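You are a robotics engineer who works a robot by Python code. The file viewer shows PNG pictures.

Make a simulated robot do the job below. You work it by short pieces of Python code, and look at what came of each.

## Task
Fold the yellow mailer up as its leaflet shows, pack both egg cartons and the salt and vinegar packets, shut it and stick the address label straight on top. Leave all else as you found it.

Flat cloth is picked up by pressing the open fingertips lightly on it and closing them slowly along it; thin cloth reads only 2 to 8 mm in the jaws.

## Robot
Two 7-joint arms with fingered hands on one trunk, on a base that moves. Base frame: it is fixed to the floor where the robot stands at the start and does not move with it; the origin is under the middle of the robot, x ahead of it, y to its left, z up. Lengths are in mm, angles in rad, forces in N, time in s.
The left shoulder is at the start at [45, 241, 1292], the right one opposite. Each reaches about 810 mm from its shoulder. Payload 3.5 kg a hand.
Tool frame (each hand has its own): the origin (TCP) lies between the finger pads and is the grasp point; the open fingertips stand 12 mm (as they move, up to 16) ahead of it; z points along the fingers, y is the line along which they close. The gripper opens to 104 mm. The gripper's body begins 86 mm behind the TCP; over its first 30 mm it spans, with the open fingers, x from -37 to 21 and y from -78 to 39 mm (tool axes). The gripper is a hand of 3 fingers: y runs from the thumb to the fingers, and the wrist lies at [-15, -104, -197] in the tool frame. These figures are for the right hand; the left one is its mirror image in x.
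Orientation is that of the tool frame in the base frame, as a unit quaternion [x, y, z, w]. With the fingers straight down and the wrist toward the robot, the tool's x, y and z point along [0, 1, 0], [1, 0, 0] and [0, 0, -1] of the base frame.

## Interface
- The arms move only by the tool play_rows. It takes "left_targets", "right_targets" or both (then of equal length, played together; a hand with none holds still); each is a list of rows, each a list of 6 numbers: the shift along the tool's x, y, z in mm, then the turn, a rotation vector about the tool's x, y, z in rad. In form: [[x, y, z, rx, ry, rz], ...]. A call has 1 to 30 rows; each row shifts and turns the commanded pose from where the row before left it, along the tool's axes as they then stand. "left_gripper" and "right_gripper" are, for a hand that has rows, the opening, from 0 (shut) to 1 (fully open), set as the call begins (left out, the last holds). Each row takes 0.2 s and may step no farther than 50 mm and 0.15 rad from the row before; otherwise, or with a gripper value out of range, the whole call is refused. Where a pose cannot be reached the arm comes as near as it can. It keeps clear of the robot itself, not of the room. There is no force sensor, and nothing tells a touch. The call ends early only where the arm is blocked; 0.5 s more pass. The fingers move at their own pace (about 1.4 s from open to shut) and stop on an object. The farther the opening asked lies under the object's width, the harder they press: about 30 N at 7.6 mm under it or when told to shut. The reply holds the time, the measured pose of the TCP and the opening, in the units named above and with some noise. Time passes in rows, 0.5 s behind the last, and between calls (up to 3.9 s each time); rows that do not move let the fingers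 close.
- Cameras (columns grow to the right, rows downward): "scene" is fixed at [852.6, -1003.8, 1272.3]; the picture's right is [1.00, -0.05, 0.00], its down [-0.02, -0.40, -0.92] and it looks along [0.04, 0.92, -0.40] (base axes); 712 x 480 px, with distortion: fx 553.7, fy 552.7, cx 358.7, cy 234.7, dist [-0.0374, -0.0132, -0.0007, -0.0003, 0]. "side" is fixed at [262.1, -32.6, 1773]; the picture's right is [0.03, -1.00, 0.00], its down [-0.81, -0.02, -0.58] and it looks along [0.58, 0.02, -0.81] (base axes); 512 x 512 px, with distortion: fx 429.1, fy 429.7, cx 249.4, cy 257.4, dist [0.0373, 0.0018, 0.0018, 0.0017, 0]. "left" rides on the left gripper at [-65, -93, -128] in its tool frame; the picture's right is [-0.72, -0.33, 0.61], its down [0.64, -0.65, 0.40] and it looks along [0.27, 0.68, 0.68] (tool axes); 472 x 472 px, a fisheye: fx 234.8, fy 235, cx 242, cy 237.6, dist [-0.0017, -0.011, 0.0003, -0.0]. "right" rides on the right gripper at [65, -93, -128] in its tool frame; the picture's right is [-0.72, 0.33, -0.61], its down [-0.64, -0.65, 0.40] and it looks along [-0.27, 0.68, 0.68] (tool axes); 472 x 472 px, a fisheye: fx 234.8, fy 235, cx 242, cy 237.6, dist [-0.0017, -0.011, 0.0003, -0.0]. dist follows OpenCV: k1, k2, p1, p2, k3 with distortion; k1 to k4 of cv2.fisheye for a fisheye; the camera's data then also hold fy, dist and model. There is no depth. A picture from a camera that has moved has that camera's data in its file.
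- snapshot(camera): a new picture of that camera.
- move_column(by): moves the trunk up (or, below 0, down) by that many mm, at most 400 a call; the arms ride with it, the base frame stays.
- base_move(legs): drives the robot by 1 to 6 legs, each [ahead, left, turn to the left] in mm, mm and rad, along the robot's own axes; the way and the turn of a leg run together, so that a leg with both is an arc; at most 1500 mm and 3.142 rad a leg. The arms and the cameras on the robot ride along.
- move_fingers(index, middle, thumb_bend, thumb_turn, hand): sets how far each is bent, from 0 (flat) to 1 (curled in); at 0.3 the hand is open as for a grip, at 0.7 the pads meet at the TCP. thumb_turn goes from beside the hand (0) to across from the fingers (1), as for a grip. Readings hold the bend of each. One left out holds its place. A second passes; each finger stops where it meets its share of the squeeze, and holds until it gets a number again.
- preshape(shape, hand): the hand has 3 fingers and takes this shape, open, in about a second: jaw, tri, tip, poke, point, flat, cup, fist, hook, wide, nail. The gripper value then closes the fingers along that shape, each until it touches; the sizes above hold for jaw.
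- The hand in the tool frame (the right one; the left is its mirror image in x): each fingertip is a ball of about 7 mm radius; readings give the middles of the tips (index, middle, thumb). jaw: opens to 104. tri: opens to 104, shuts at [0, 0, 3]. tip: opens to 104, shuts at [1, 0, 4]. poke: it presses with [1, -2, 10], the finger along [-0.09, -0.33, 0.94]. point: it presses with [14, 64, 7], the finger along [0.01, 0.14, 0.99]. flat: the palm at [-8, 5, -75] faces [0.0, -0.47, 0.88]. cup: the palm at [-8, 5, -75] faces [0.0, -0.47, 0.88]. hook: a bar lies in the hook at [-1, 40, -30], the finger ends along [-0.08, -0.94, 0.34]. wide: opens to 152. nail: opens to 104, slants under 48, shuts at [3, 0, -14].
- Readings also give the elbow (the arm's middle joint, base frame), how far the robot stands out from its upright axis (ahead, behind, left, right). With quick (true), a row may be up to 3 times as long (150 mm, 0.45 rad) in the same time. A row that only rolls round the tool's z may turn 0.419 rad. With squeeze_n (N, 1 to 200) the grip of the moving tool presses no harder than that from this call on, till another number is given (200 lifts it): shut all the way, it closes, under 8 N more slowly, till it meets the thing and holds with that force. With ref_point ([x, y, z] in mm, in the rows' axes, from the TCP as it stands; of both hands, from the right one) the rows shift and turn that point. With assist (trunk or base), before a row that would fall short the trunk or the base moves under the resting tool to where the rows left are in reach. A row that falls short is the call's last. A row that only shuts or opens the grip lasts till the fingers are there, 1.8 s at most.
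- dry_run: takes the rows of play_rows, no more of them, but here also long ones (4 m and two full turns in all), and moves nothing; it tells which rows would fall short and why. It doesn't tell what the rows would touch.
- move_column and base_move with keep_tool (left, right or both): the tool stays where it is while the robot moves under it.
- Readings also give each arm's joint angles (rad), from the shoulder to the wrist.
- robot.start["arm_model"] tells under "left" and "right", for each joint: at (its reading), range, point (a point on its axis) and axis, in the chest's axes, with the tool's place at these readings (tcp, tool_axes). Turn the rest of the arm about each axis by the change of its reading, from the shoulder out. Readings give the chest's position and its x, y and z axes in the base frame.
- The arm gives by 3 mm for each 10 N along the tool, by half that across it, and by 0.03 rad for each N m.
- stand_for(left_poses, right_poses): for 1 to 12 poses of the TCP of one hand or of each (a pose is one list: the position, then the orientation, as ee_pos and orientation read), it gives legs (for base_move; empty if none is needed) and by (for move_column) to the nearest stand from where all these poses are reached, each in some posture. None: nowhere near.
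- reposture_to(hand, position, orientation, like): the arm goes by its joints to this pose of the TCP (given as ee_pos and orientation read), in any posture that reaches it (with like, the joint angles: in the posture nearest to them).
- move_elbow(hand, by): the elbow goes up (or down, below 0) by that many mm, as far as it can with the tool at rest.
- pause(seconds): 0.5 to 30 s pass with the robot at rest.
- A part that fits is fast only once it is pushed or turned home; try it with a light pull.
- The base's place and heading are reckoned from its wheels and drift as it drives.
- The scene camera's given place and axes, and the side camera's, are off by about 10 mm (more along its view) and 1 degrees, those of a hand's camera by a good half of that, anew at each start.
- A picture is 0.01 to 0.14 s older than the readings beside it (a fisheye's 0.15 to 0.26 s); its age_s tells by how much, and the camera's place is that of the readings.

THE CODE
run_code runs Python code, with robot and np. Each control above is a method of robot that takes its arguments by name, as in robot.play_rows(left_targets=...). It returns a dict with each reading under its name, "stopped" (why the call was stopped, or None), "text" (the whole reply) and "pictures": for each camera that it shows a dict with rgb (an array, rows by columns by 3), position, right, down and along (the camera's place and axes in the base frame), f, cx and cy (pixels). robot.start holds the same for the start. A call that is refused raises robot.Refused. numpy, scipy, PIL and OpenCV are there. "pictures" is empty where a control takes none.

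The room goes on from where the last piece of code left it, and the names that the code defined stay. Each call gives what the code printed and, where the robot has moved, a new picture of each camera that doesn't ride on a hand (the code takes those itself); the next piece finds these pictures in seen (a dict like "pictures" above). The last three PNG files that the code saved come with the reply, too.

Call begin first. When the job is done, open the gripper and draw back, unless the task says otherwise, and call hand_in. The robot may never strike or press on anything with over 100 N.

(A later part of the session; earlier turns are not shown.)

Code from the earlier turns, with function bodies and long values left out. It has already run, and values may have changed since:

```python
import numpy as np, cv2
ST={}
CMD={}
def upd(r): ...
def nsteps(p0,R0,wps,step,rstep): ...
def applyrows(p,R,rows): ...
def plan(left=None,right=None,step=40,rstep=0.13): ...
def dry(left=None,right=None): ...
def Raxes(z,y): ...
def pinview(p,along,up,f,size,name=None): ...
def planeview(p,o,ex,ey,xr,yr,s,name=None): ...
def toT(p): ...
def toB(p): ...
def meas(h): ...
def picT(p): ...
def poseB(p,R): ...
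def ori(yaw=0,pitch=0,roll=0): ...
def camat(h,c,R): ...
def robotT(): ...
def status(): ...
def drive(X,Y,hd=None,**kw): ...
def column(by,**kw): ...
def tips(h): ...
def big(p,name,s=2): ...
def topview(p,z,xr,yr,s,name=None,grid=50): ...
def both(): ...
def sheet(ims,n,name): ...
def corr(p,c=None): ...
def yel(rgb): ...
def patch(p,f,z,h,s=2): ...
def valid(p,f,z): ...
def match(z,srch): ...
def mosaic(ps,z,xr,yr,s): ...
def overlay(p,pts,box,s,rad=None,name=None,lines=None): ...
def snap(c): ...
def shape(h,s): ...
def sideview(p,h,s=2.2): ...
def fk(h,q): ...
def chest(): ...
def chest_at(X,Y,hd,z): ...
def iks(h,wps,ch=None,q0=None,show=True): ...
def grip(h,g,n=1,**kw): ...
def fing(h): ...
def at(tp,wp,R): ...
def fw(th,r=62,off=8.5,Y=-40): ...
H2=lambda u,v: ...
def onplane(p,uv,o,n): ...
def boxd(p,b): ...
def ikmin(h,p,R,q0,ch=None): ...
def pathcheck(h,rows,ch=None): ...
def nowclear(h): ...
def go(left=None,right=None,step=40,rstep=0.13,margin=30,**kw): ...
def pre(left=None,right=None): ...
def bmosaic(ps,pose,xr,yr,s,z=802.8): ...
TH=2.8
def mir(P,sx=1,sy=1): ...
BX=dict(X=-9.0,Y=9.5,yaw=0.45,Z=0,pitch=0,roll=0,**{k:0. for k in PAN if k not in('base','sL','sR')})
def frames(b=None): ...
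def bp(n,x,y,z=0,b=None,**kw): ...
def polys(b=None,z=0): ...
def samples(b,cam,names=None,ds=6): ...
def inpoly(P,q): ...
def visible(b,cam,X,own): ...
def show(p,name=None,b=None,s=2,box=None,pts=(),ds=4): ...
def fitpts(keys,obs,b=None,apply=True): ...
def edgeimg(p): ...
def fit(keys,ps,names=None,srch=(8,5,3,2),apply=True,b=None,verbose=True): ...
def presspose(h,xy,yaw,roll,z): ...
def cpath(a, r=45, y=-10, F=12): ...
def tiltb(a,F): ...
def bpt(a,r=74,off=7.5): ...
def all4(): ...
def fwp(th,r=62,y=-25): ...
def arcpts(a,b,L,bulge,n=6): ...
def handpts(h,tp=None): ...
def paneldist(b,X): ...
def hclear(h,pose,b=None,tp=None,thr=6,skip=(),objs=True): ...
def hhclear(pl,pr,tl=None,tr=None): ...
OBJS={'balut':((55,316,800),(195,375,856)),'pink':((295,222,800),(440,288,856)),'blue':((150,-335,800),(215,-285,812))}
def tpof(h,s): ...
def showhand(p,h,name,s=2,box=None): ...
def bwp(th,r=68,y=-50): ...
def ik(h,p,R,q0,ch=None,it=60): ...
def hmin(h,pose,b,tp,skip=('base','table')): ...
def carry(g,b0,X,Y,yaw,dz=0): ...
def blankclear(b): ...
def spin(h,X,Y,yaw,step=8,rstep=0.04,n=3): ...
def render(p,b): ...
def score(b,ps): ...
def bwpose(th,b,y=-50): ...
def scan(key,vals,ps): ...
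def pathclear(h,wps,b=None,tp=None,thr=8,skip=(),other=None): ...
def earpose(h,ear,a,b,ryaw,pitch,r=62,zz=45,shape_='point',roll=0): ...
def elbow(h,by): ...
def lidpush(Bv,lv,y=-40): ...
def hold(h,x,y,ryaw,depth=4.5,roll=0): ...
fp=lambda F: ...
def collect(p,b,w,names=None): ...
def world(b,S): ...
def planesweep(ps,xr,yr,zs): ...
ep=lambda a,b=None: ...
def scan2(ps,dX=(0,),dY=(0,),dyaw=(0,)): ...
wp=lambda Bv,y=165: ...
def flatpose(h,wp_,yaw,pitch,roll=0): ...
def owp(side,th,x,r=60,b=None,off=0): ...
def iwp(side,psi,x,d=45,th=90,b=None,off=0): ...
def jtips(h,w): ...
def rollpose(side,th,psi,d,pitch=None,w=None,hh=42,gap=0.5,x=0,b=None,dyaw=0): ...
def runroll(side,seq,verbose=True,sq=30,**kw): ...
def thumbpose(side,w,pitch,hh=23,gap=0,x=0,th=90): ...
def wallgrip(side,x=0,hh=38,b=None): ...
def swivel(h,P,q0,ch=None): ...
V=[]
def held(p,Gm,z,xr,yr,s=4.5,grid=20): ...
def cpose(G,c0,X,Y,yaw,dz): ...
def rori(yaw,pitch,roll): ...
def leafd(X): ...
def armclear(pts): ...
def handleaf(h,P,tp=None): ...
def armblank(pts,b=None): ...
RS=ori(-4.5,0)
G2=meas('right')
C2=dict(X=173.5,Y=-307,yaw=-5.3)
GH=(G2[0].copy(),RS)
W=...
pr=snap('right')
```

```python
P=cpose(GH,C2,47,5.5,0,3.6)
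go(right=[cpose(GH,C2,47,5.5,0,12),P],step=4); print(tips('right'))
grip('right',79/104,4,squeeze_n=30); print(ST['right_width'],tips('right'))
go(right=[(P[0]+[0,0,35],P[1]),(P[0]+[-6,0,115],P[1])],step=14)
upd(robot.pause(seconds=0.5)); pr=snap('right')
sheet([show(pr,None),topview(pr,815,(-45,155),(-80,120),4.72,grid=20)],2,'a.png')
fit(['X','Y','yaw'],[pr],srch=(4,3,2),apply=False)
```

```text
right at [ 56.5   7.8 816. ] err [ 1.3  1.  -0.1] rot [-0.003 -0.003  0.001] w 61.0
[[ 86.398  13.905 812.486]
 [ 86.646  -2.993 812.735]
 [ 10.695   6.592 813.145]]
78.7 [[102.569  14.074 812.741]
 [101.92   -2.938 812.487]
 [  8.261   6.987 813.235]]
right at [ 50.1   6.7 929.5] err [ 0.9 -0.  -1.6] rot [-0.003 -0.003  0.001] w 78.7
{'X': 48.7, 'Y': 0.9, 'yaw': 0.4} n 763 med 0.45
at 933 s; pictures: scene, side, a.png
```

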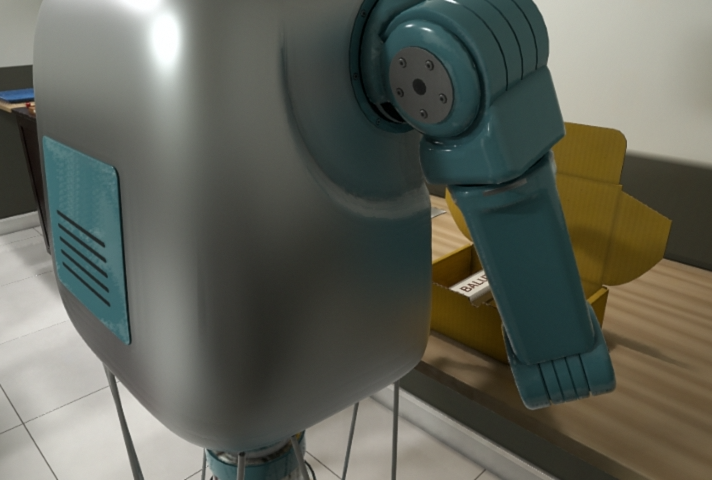

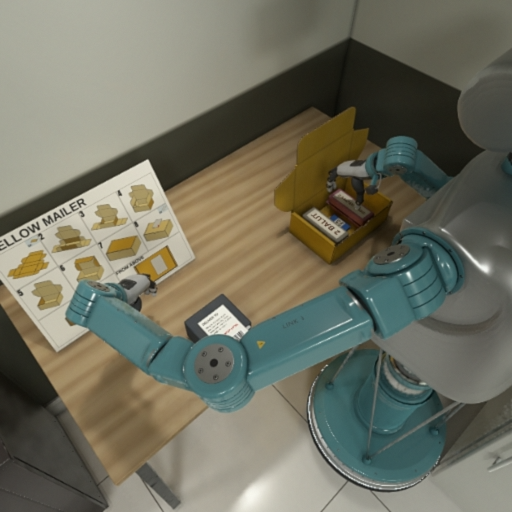

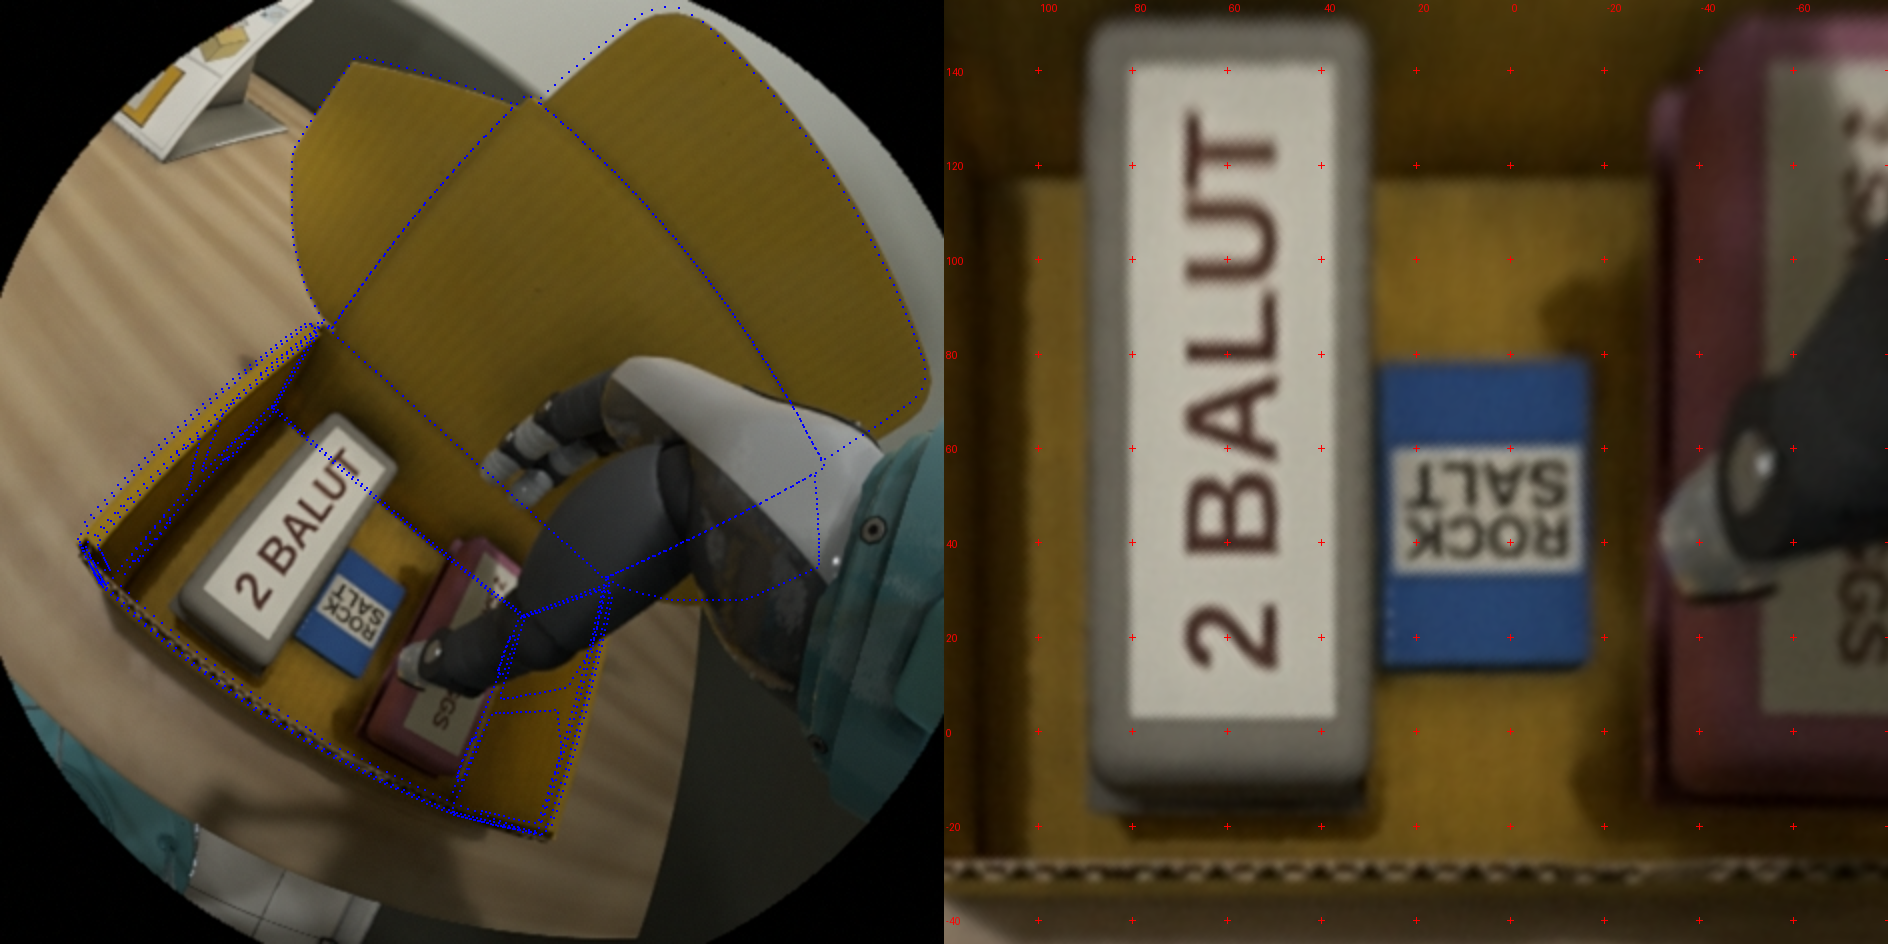

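```python
WR=[(np.array([30,-120,960.]),ori(25,0)),(np.array([10,-235,960.]),ori(60,0))]
pathclear('right',WR,None,None,20); pre(right=WR)
go(right=WR,step=30,margin=45)
RV=ori(-59.5,0); GV=at([0,0,3.7],[72,650.7,808.8],RV)
WL=[(GV[0]+[0,0,70],RV),(GV[0]+[0,0,15],RV)]
pathclear('left',WL,None,None,20); pre(left=WL+[GV])
go(left=WL,step=20,lg=0.78); upd(robot.pause(seconds=0.5)); pl=snap('left'); print(tips('left'))
sheet([show(pl,None,pts=tips('left')),topview(pl,812,(13,131),(592,710),8,grid=10)],2,'a.png')
```

```text
right path: [] other hand (531, 'index', 'cam')
right ((68.66717221846852, 'wallR'), np.float64(5.248304255732005e-13), array([-290., -393., 1075.]), array([-0.06,  1.  ,  0.28,  2.1 ,  1.52, -1.42, -0.68]))
every row is in reach
right at [  10.9 -235.9  959.1] err [ 0.9 -0.9 -0.9] rot [0.001 0.002 0.006] w 78.7
left path: [('index_tip~table', 17.0), ('middle_tip~table', 17.0), ('thumb_tip~table', 17.0)] other hand (755, 'index', 'index')
left ((127.82767255024487, 'table'), np.float64(7.382645565380684e-13), array([-180.,  603., 1120.]), array([ 0.77,  1.09, -0.9 ,  0.71,  2.14, -1.23, -1.78]))
every row is in reach
left at [ 74.4 649.  825.1] err [ 2.4 -1.7 -2.4] rot [-0.004  0.    -0.001] w 79.1
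[[ 93.388 605.603 821.916]
 [107.897 613.077 821.053]
 [ 49.611 691.225 822.101]]
at 937 s; pictures: scene, side, a.png
```

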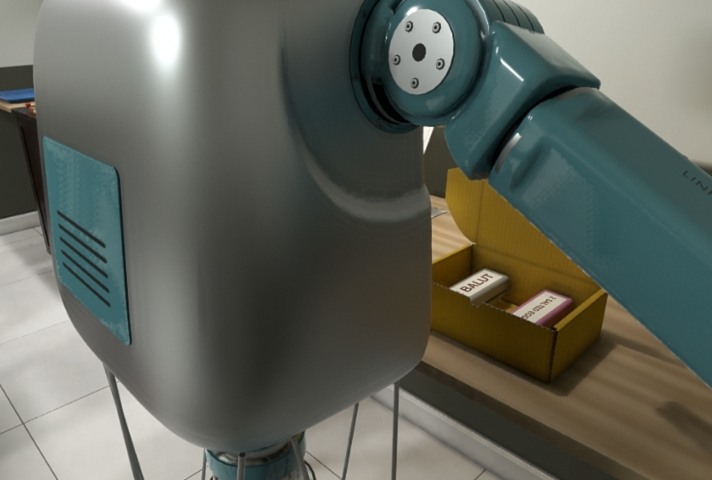

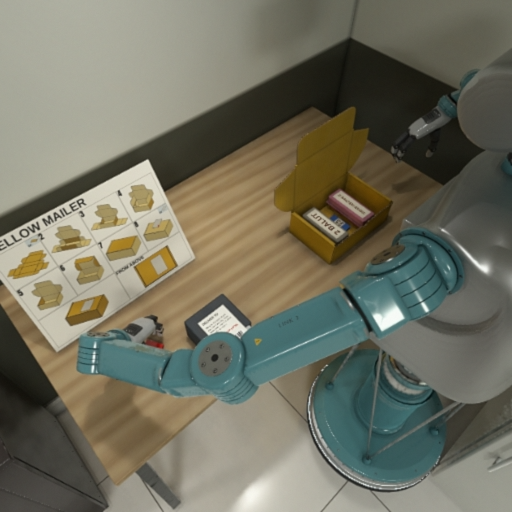

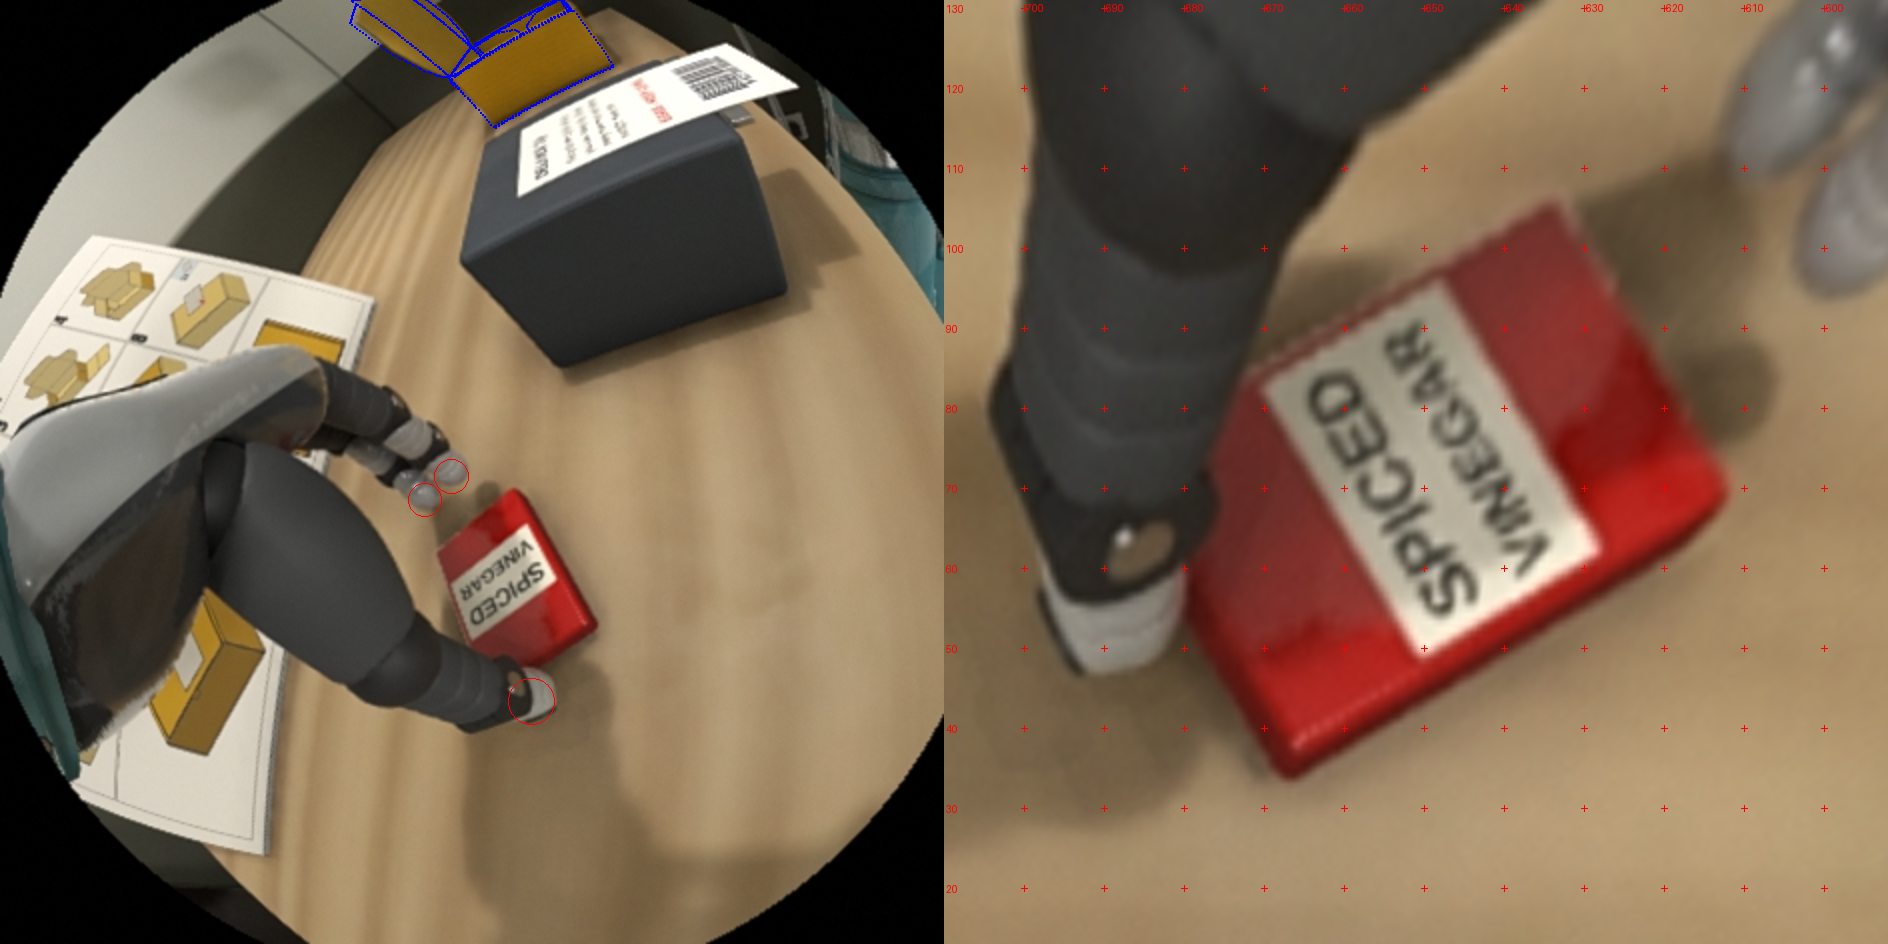

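```python
PLAB=[V[2],pl]
GV=(GV[0]+[-2.3,0,1.6],RV)
go(left=GV,step=6); print(tips('left'))
r=upd(robot.play_rows(left_targets=[[0]*6],left_gripper=0,squeeze_n=7)); upd(robot.pause(seconds=0.8))
print(ST['left_width'],tips('left')); G3=meas('left'); p0=snap('left')
go(left=(GV[0]+[0,0,25],RV),step=6); upd(robot.pause(seconds=0.5)); p1=snap('left'); print(ST['left_width'])
sheet([held(q,G3,812,(13,131),(592,710),6,10) for q in (p0,p1)],2,'a.png'); print(G3[0])
```

```text
left at [ 71.  648.  813.7] err [ 1.3 -2.7 -0.4] rot [-0.004  0.002 -0.001] w 79.1
[[ 90.093 604.71  810.116]
 [104.603 612.184 809.253]
 [ 46.316 690.332 810.301]]
60.3 [[ 83.721 613.335 809.598]
 [ 98.358 619.609 809.139]
 [ 51.149 681.07  811.223]]
left at [ 71.1 649.6 838.4] err [ 1.4 -1.1 -0.7] rot [-0.004  0.002 -0.001] w 61.1
60.1
[ 70.41  648.087 813.6  ]
at 943 s; pictures: scene, side, a.png
```

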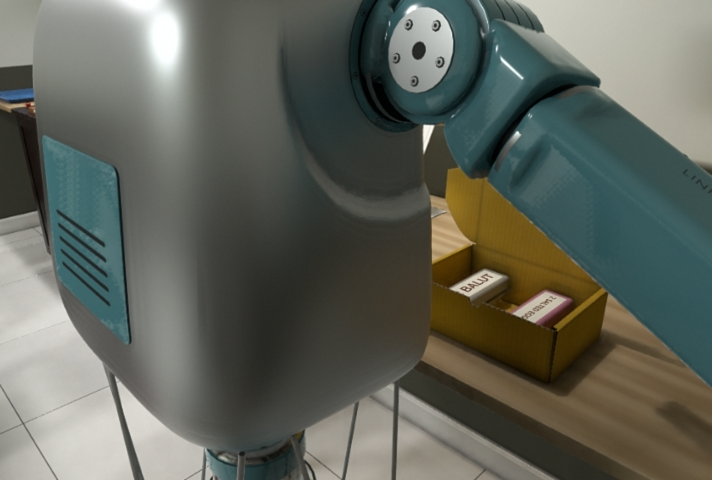

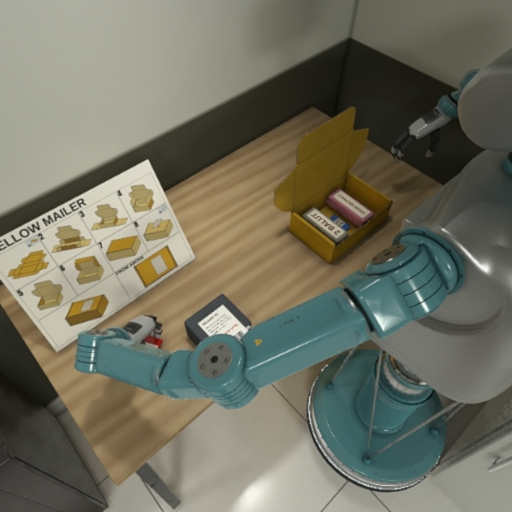

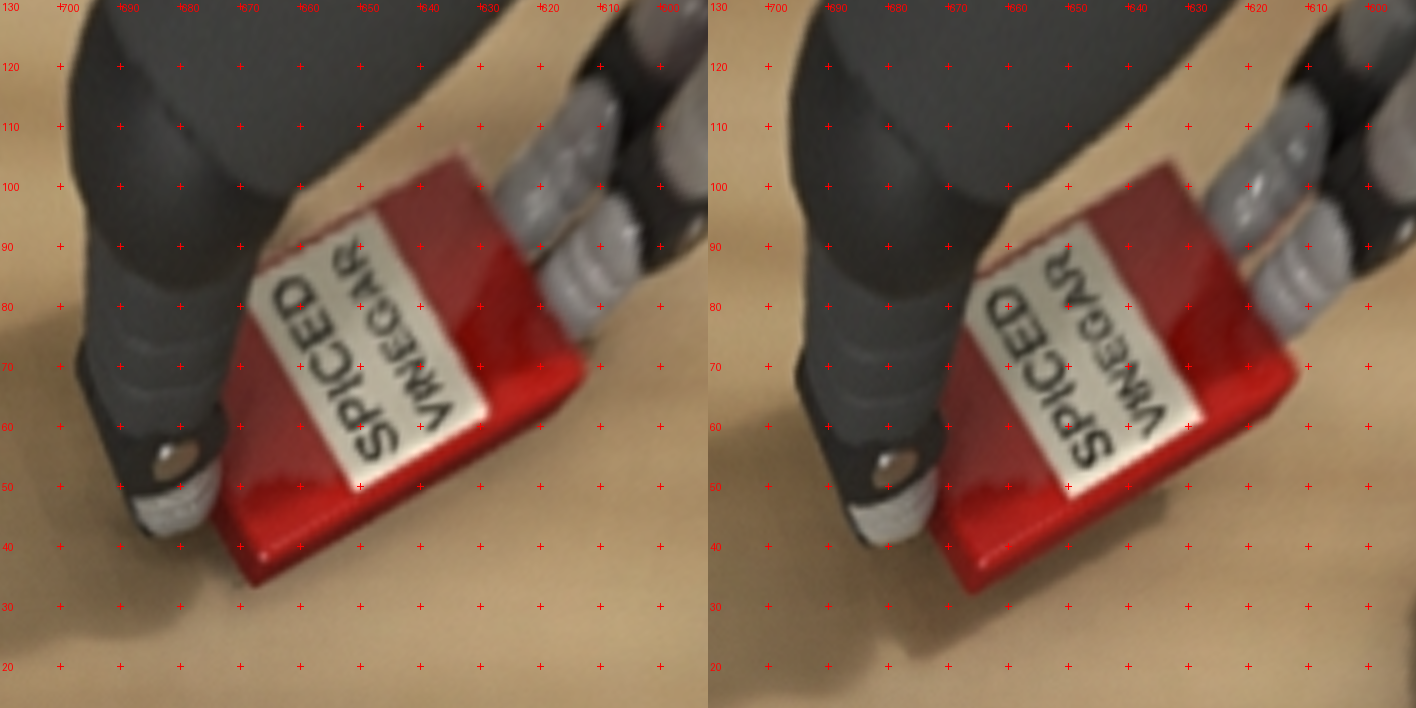

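```python
go(left=(GV[0]+[0,0,0.3],RV),step=5)
grip('left',0.76,4,squeeze_n=30)
RV2=ori(-59.5,1.2); GV=(GV[0]+[0,0,-2.2],RV2); go(left=GV); print(tips('left'))
r=upd(robot.play_rows(left_targets=[[0]*6],left_gripper=0,squeeze_n=7)); upd(robot.pause(seconds=0.8))
print(ST['left_width'],tips('left')); G3=meas('left'); p0=snap('left')
go(left=(GV[0]+[0,0,25],RV2),step=6); upd(robot.pause(seconds=0.5)); p1=snap('left'); print(ST['left_width'])
sheet([held(q,G3,812,(13,131),(592,710),6,10) for q in (p0,p1)],2,'a.png'); print(G3[0])
```

```text
left at [ 71.1 648.7 813.7] err [ 1.4 -2.  -0.7] rot [-0.004  0.002 -0.001] w 59.8
left at [ 70.4 649.7 810.9] err [ 0.7 -1.  -1. ] rot [ 0.005 -0.002 -0.   ] w 78.5
[[ 88.875 606.186 807.318]
 [102.791 615.661 807.566]
 [ 46.163 690.359 806.746]]
60.4 [[ 83.73  615.62  807.264]
 [ 97.531 624.9   808.358]
 [ 50.183 685.    807.884]]
left at [ 71.  650.1 835.6] err [ 1.3 -0.6 -1.3] rot [ 0.005  0.002 -0.   ] w 60.4
60.4
[ 70.272 649.993 811.3  ]
at 950 s; pictures: scene, side, a.png
```

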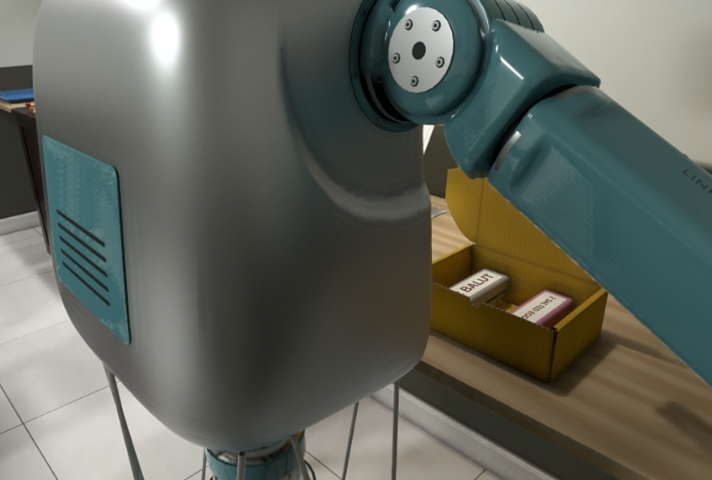

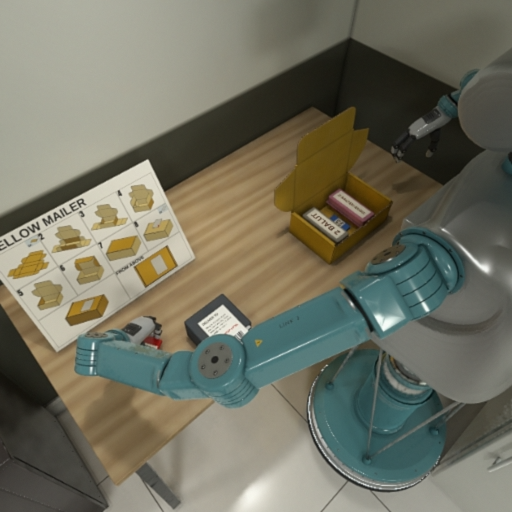

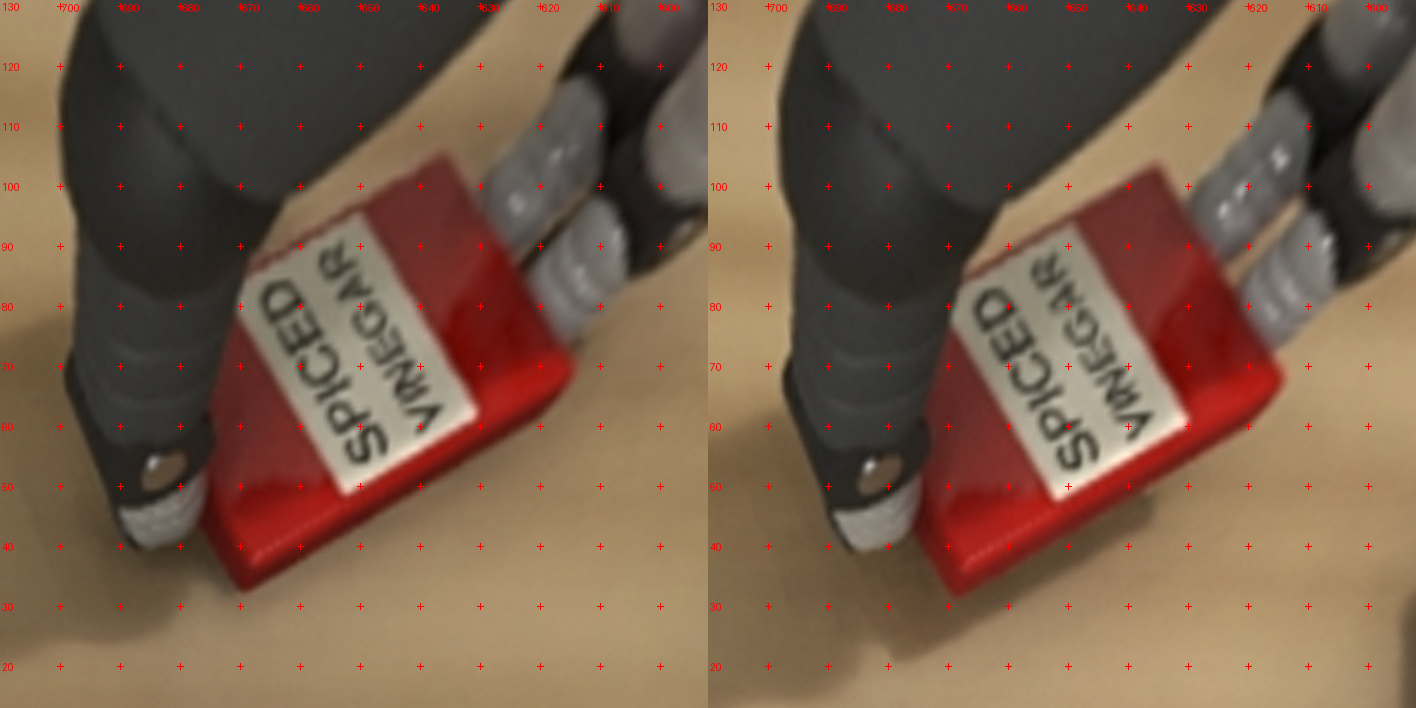

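```python
C3=dict(X=72,Y=651,yaw=-59.8); GH=(G3[0].copy(),RV2)
W=[cpose(GH,C3,85,630,-59,125),cpose(GH,C3,110,450,-45,135),cpose(GH,C3,50,280,-25,125),cpose(GH,C3,38,120,-15,120),cpose(GH,C3,42,12,-2,118),cpose(GH,C3,47,7,0,85)]
pathclear('left',W,None,None,20,(),CMD['right']); pre(left=W+[cpose(GH,C3,47,7,0,15)])
print(hclear('left',cpose(GH,C3,47,7,0,15),None,jtips('left',76),thr=14,skip=('base','table')))
```

```text
left path: [] other hand (125, 'cam', 'index')
left ((86.51039983784361, 'label'), np.float64(5.490237953857462e-13), array([-101.,  296., 1008.]), array([ 0.79, -0.07, -1.43,  1.56,  0.01, -1.63,  1.44]))
every row is in reach
middle~balut:10 middle_d~balut:11 index_d~pink:11 index~pink:11 index_tip~pink:12 middle_tip~balut:13 thumb~pink:13
at 950 s; pictures: scene, side
```

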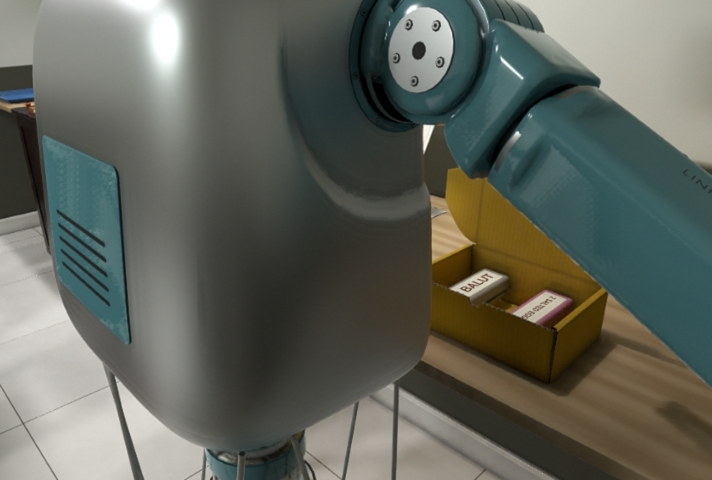

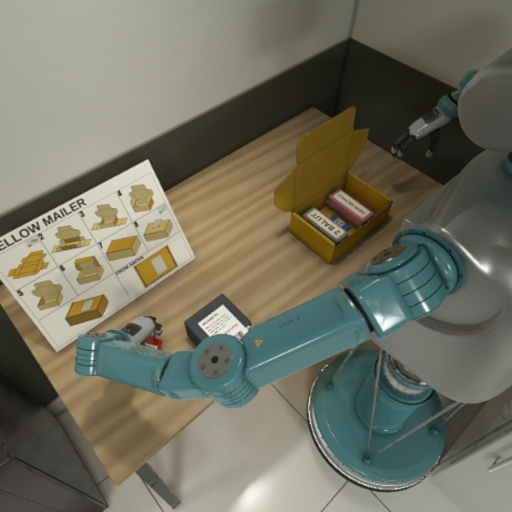

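```python
go(left=W[:3],step=22,rstep=0.06); print(toT(ST['left_elbow']).round(),nowclear('left'),ST['left_width'])
go(left=W[3:],step=20,rstep=0.06); upd(robot.pause(seconds=0.5)); pl=snap('left'); print(toT(ST['left_elbow']).round(),nowclear('left'),ST['left_width'])
fit(['X','Y','yaw'],[pl],srch=(4,3,2),apply=False)
sheet([topview(pl,z,(-35,135),(-70,80),5,grid=10) for z in (856,meas('left')[0][2]+0.7)],2,'a.png'); print(meas('left')[0],pl['position']); big(pl,'b.png')
```

```text
left at [ 49.8 276.8 936.6] err [ 0.6 -1.4  0.3] rot [-0.     0.003  0.002] w 60.3
[-163.  589. 1108.] (160.7568948296104, 'label') 60.3
left at [ 48.7   3.  895.9] err [ 1.7 -2.  -0.4] rot [ 0.001 -0.001 -0.003] w 60.5
[ -56.  298. 1052.] (143.95982392066918, 'printer') 60.5
{'X': 51.0, 'Y': 3.3, 'yaw': -0.3} n 635 med 0.44
[ 48.643   3.043 896.1  ] [ -40.933  -60.304 1011.452]
at 959 s; pictures: scene, side, a.png, b.png
```

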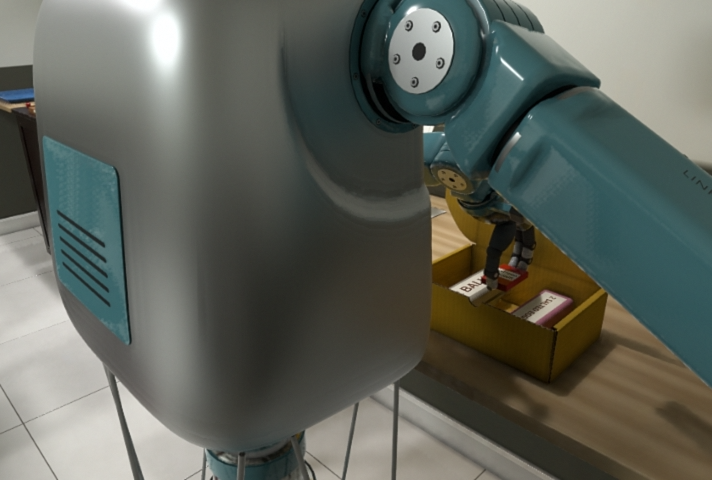

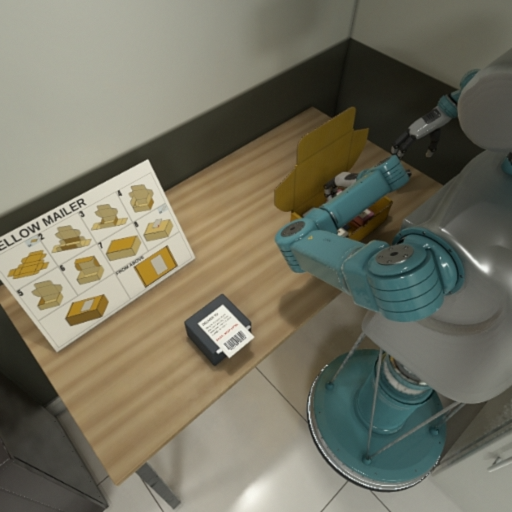

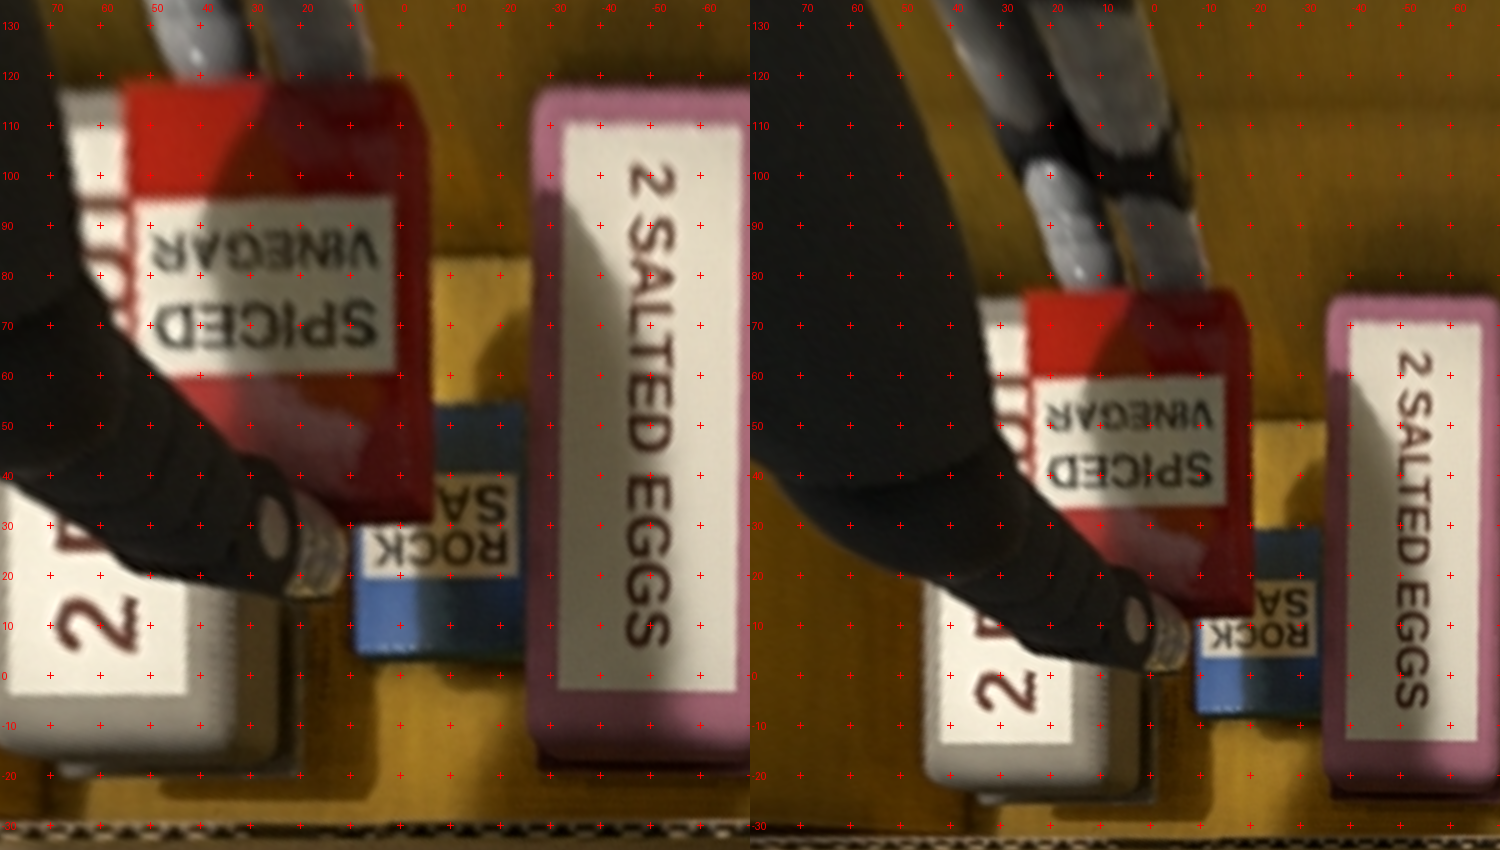

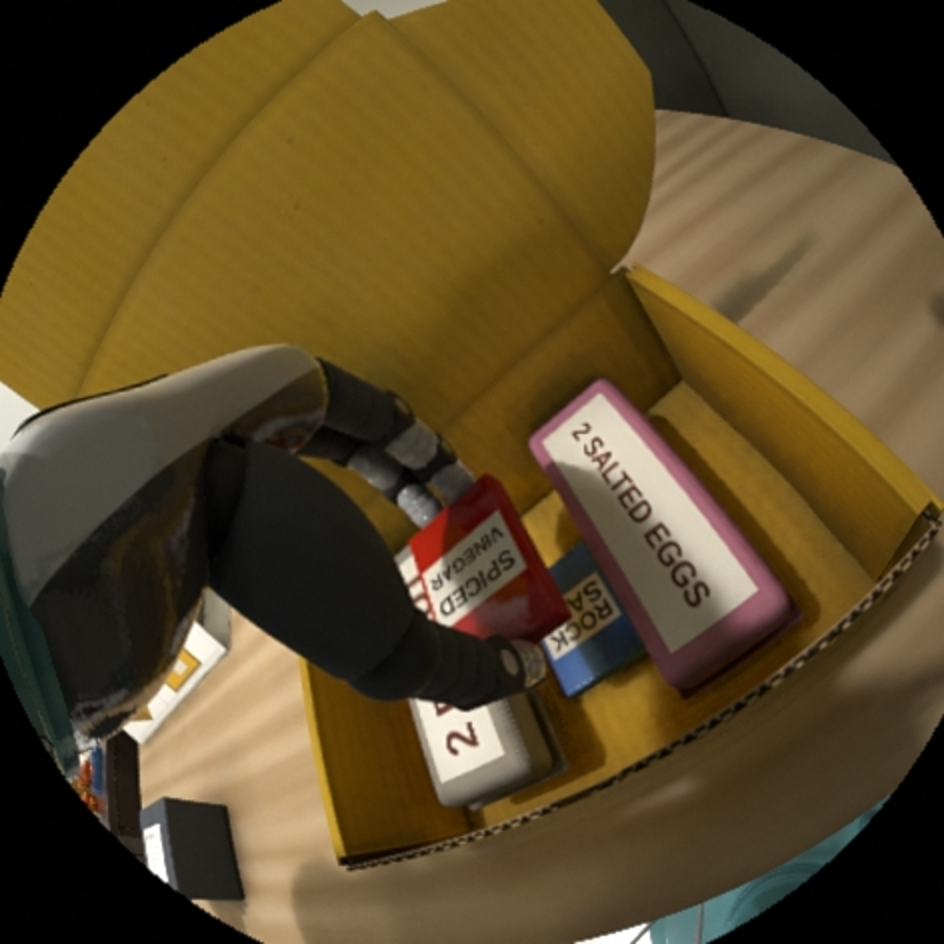

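```python
P=cpose(GH,C3,47,8.3,0,14.6)
go(left=[cpose(GH,C3,47,8.3,0,60),cpose(GH,C3,47,8.3,0,24)],step=8); go(left=P,step=3); print(tips('left'))
grip('left',75/104,4,squeeze_n=30); print(ST['left_width'],tips('left'))
go(left=[(P[0]+[0,0,35],P[1]),(P[0]+[-6,0,105],P[1])],step=14)
go(left=(np.array([35,70,945.]),ori(-25,0)),step=25)
pl,pr=both()
sheet([show(pl,None),topview(pl,827,(-45,155),(-90,110),4.72,grid=20)],2,'a.png')
fit(['X','Y','yaw'],[pl,pr],srch=(4,3,2))
```

```text
left at [ 48.6   5.  834. ] err [ 1.6 -1.3 -1.3] rot [ 0.002  0.    -0.003] w 60.4
left at [ 48.4   5.6 827.5] err [ 1.4 -0.7  1.6] rot [ 0.001 -0.001 -0.003] w 60.6
[[ 85.809   0.064 824.   ]
 [ 85.377  17.063 823.802]
 [  8.496   5.4   823.24 ]]
75.6 [[ 93.737  -0.351 823.972]
 [ 93.596  15.949 824.28 ]
 [  2.4     5.754 824.111]]
left at [ 42.6   4.5 931.7] err [ 1.6 -1.8  0.8] rot [-0.     0.001 -0.004] w 75.6
left at [ 37.4  69.4 945.6] err [ 2.4 -0.6  0.6] rot [ 0.    -0.002  0.001] w 75.6
{'X': 48.6, 'Y': 2.5, 'yaw': 0.2} n 1595 med 0.48
at 969 s; pictures: scene, side, a.png
```

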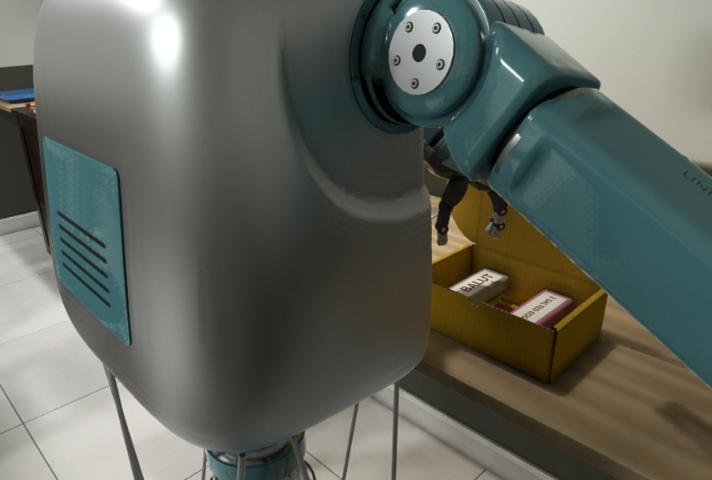

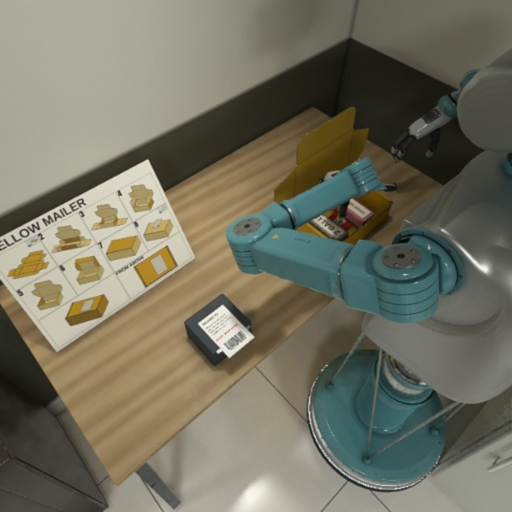

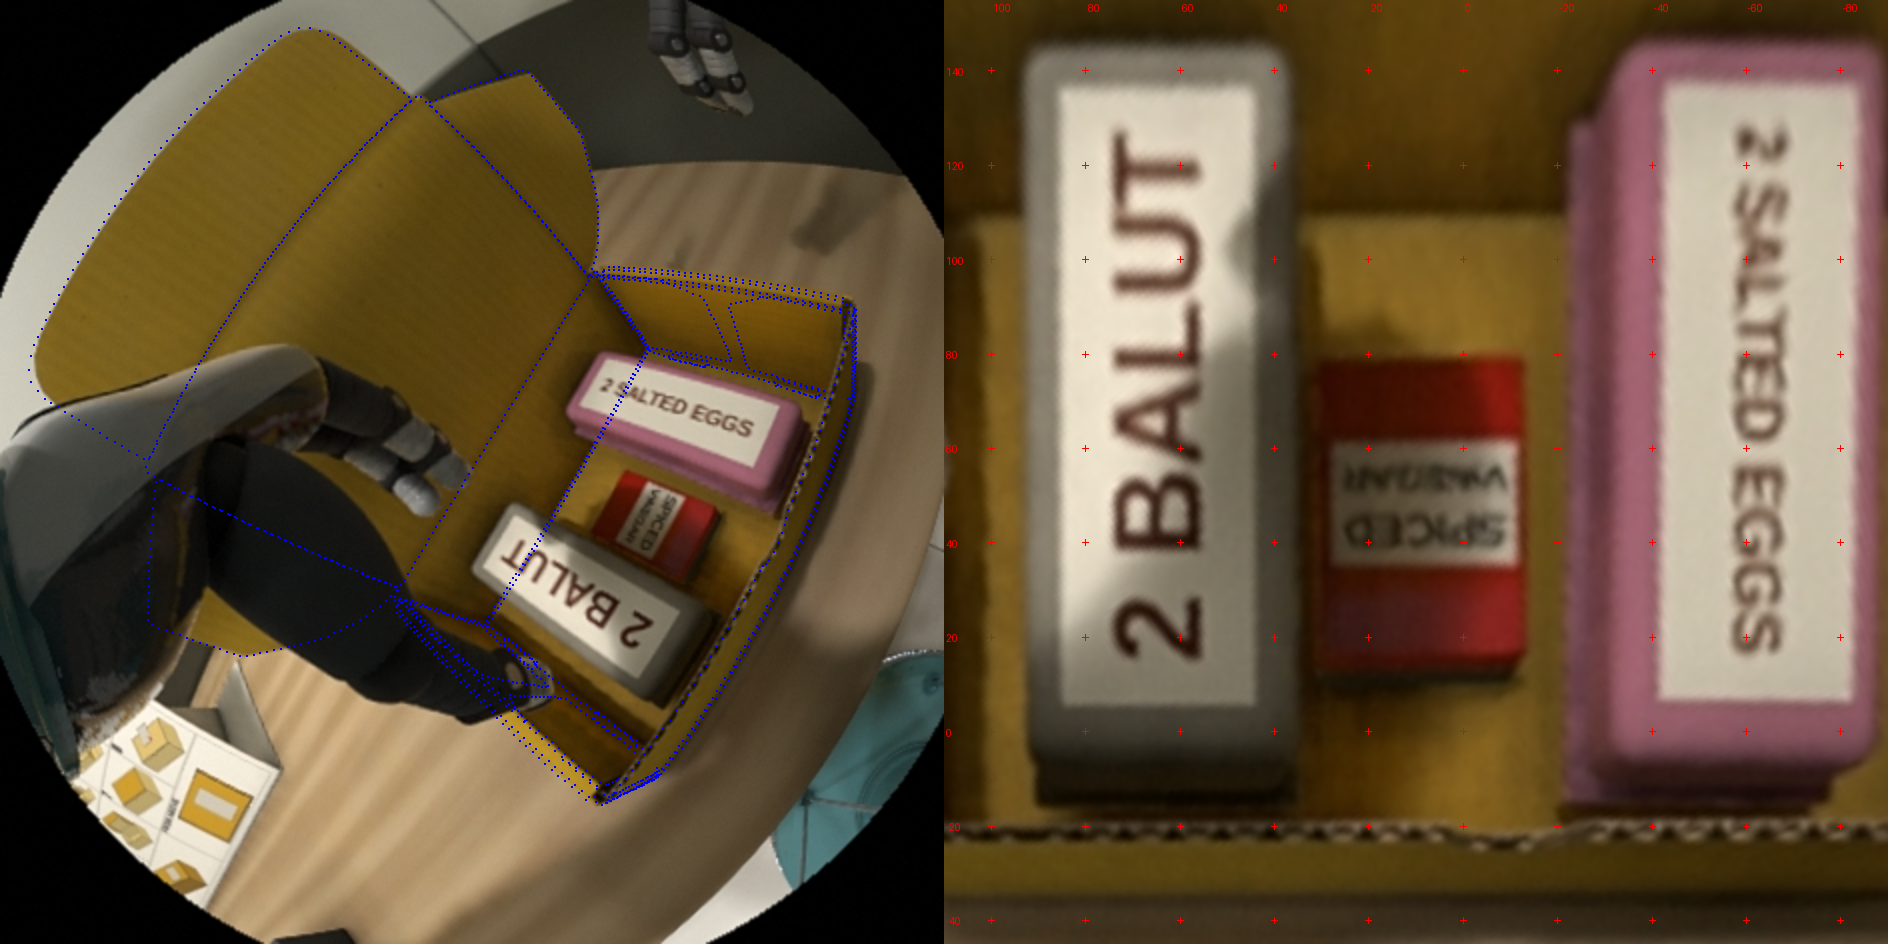

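```python
fit(['X','Y','yaw','F','B','lid','tuck','wL','wR'],[pl,pr],srch=(4,3,2))
LID0=BX['lid']
def wingpt(side,a,lid,h=47,r=49,b=None,off=0):
    s=1 if side=='L' else -1
    b=dict(b or BX); b['w'+side]=a; b['lid']=lid
    return bp('w'+side,163+h,s*(112+r),-TH-7-off,b),b
def wingpose(side,a,dl,ryaw,pitch,off=0,h=47,r=49):
    hd='left' if side=='L' else 'right'; s=1 if side=='L' else -1
    w,b=wingpt(side,a,LID0+dl,h,r,off=off)
    return at(tpof(hd,'point')[0],w,ori(BX['yaw']-s*ryaw,pitch)),b
WSEQ=[(0,0,102,28),(15,7,102,28),(30,12,100,28),(45,14,97,28),(60,11,94,28),(75,6,90,28),(90,0,86,30),(105,-3,82,33),(119,-5,78,36)]
HR=at([0,0,3],bp('base',-55,120.2,67),ori(BX['yaw']+90,0))
print(hclear('right',HR,None,jtips('right',32),thr=12)); iks('right',[HR])
q0=None
for a,dl,yw,pt in WSEQ:
    P,b=wingpose('L',a,dl,yw,pt)
    print(a,hclear('left',P,b,tpof('left','point'),thr=10),hhclear(P,HR,tpof('left','point'),jtips('right',8)),'|',hclear('right',HR,b,jtips('right',8),thr=25,skip=('iL','oL','sL','eFL','balut','F')))
    q0,e,pts=iks('left',[P],q0=q0)[0]; print('   ',armclear(pts))
```

```text
{'X': 48.4, 'Y': 2.5, 'yaw': 0.3, 'F': 89.3, 'B': 86.1, 'lid': -0.7, 'tuck': -7.7, 'wL': -1.1, 'wR': -0.8} n 1576 med 0.5
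thumb_tip~balut:8 index_tip~oL:10 middle_tip~oL:11
right [ -7. 122. 873.] err 0.0 q [ 0.74  0.4  -1.06  1.94  1.01 -1.26 -0.38] elb [-110. -228. 1010.] wr [   8.   18. 1070.]
0 index_tip~wL:-0 index_d~wL:0 index~wL:2 (120, 'index_d', 'palm') | 
left [169. 216. 902.] err 0.0 q [ 1.34  0.47 -1.69  0.81 -0.39  1.27  1.26] elb [ -28.  458. 1137.] wr [ 221.  394. 1027.]
    (80.10192818249428, 'leaflet')
15 index_tip~wL:-0 index_d~wL:3 index~wL:8 (101, 'index_d', 'palm') | 
left [150. 217. 902.] err 0.0 q [ 1.26  0.56 -1.52  0.99 -0.56  1.22  1.35] elb [ -45.  482. 1125.] wr [ 202.  395. 1027.]
    (96.395864653887, 'leaflet')
30 index_tip~wL:0 index_d~wL:5 (85, 'index_d', 'palm') | 
left [132. 215. 900.] err 0.0 q [ 1.19  0.65 -1.44  1.16 -0.65  1.12  1.43] elb [ -63.  505. 1116.] wr [ 177.  394. 1025.]
    (114.75435363810132, 'printer')
45 index_tip~wL:-0 index_d~wL:5 (72, 'index_d', 'palm') | 
left [116. 210. 897.] err 0.0 q [ 1.12  0.71 -1.39  1.31 -0.71  1.01  1.5 ] elb [ -80.  521. 1109.] wr [ 152.  391. 1022.]
    (104.49879449163564, 'printer')
60 index_tip~wL:0 index_d~wL:5 (63, 'index_d', 'palm') | 
left [106. 202. 898.] err 0.0 q [ 1.08  0.75 -1.36  1.43 -0.75  0.91  1.58] elb [ -91.  532. 1105.] wr [ 133.  385. 1023.]
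    (100.26600050574342, 'printer')
75 index_tip~wL:0 index_d~wL:5 (59, 'index', 'palm') | 
left [ 99. 192. 901.] err 0.0 q [ 1.06  0.79 -1.36  1.54 -0.8   0.79  1.66] elb [-100.  541. 1105.] wr [ 113.  377. 1026.]
    (101.48553532820907, 'printer')
90 index_tip~wL:-0 index_d~wL:5 (55, 'thumb_tip', 'palm') | 
left [ 96. 179. 904.] err 0.0 q [ 1.03  0.81 -1.35  1.61 -0.8   0.67  1.7 ] elb [-107.  544. 1101.] wr [  97.  369. 1023.]
    (98.98705237086926, 'printer')
105 index_tip~wL:0 index_d~wL:6 (52, 'thumb_tip', 'palm') | 
left [ 95. 165. 904.] err 0.0 q [ 0.98  0.81 -1.34  1.66 -0.78  0.56  1.68] elb [-113.  544. 1092.] wr [  82.  360. 1012.]
    (91.84246642730449, 'printer')
119 index_tip~wL:0 index_d~wL:6 (54, 'thumb_d', 'palm') | 
left [ 96. 151. 902.] err 0.0 q [ 0.92  0.8  -1.32  1.68 -0.74  0.46  1.63] elb [-120.  542. 1081.] wr [  68.  350. 1000.]
    (84.77627441214736, 'printer')
at 969 s; pictures: none, as the robot has not moved
```

```python
WL=[(np.array([30,200,965.]),ori(-55,5)),(np.array([70,310,930.]),ori(-90,22))]
pathclear('left',WL,None,None,20,(),CMD['right']); pre(left=WL)
go(left=WL,step=30); shape('left','point'); upd(robot.pause(seconds=1.0)); print(ST['left_fingertips'])
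WR=[(np.array([0,-100,965.]),ori(80,0)),(HR[0]+[0,-20,70],HR[1]),(HR[0]+[0,0,45],HR[1])]
pathclear('right',WR+[HR],None,jtips('right',34),12,(),CMD['left']); pre(right=WR+[HR])
go(right=WR,step=30,rg=0.33,margin=45); go(right=HR,step=10)
grip('right',0,4,squeeze_n=15); print(ST['right_width'],tips('right'))
pl,pr=both()
fit(['X','Y','yaw','lid','tuck','wL'],[pl,pr],srch=(4,3,2))
sheet([show(pl,None),show(pr,None)],2,'a.png')
```

```text
left path: [] other hand (231, 'index', 'index')
left ((122.41715604234173, 'printer'), np.float64(6.81738450074572e-13), array([-151.,  603., 1161.]), array([ 1.18,  1.11, -1.44,  1.67,  2.42, -0.93, -1.54]))
every row is in reach
left at [ 70.2 308.9 929.3] err [ 0.2 -1.1 -0.7] rot [-0.003  0.008  0.004] w 75.6
[[-14.2, 63.4, -0.2], [8.9, -7.0, -57.1], [-17.5, 30.8, -26.8]]
right path: [('thumb_tip~balut', 8.0), ('index_tip~oL', 12.0), ('middle_tip~oL', 12.0)] other hand (76, 'index_tip', 'middle')
right ((67.0483931736016, 'wallR'), np.float64(3.2407688117238395e-13), array([-137., -205.,  983.]), array([ 0.6 ,  0.31, -0.89,  1.94,  0.93, -1.4 , -0.48]))
every row is in reach
right at [ -6.4 120.7 915.7] err [ 0.8 -1.7 -2.1] rot [-0.003 -0.001  0.   ] w 35.6
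right at [ -6.6 123.2 871.7] err [ 0.7  0.8 -1.1] rot [ 0.001 -0.003 -0.002] w 35.6
6.2 [[-11.616 130.404 868.097]
 [  4.474 132.653 869.341]
 [ -7.059 111.117 869.287]]
{'X': 47.4, 'Y': -0.3, 'yaw': 0.1, 'lid': -1.3, 'tuck': 0.7, 'wL': 0.0} n 877 med 0.51
at 982 s; pictures: scene, side, a.png
```

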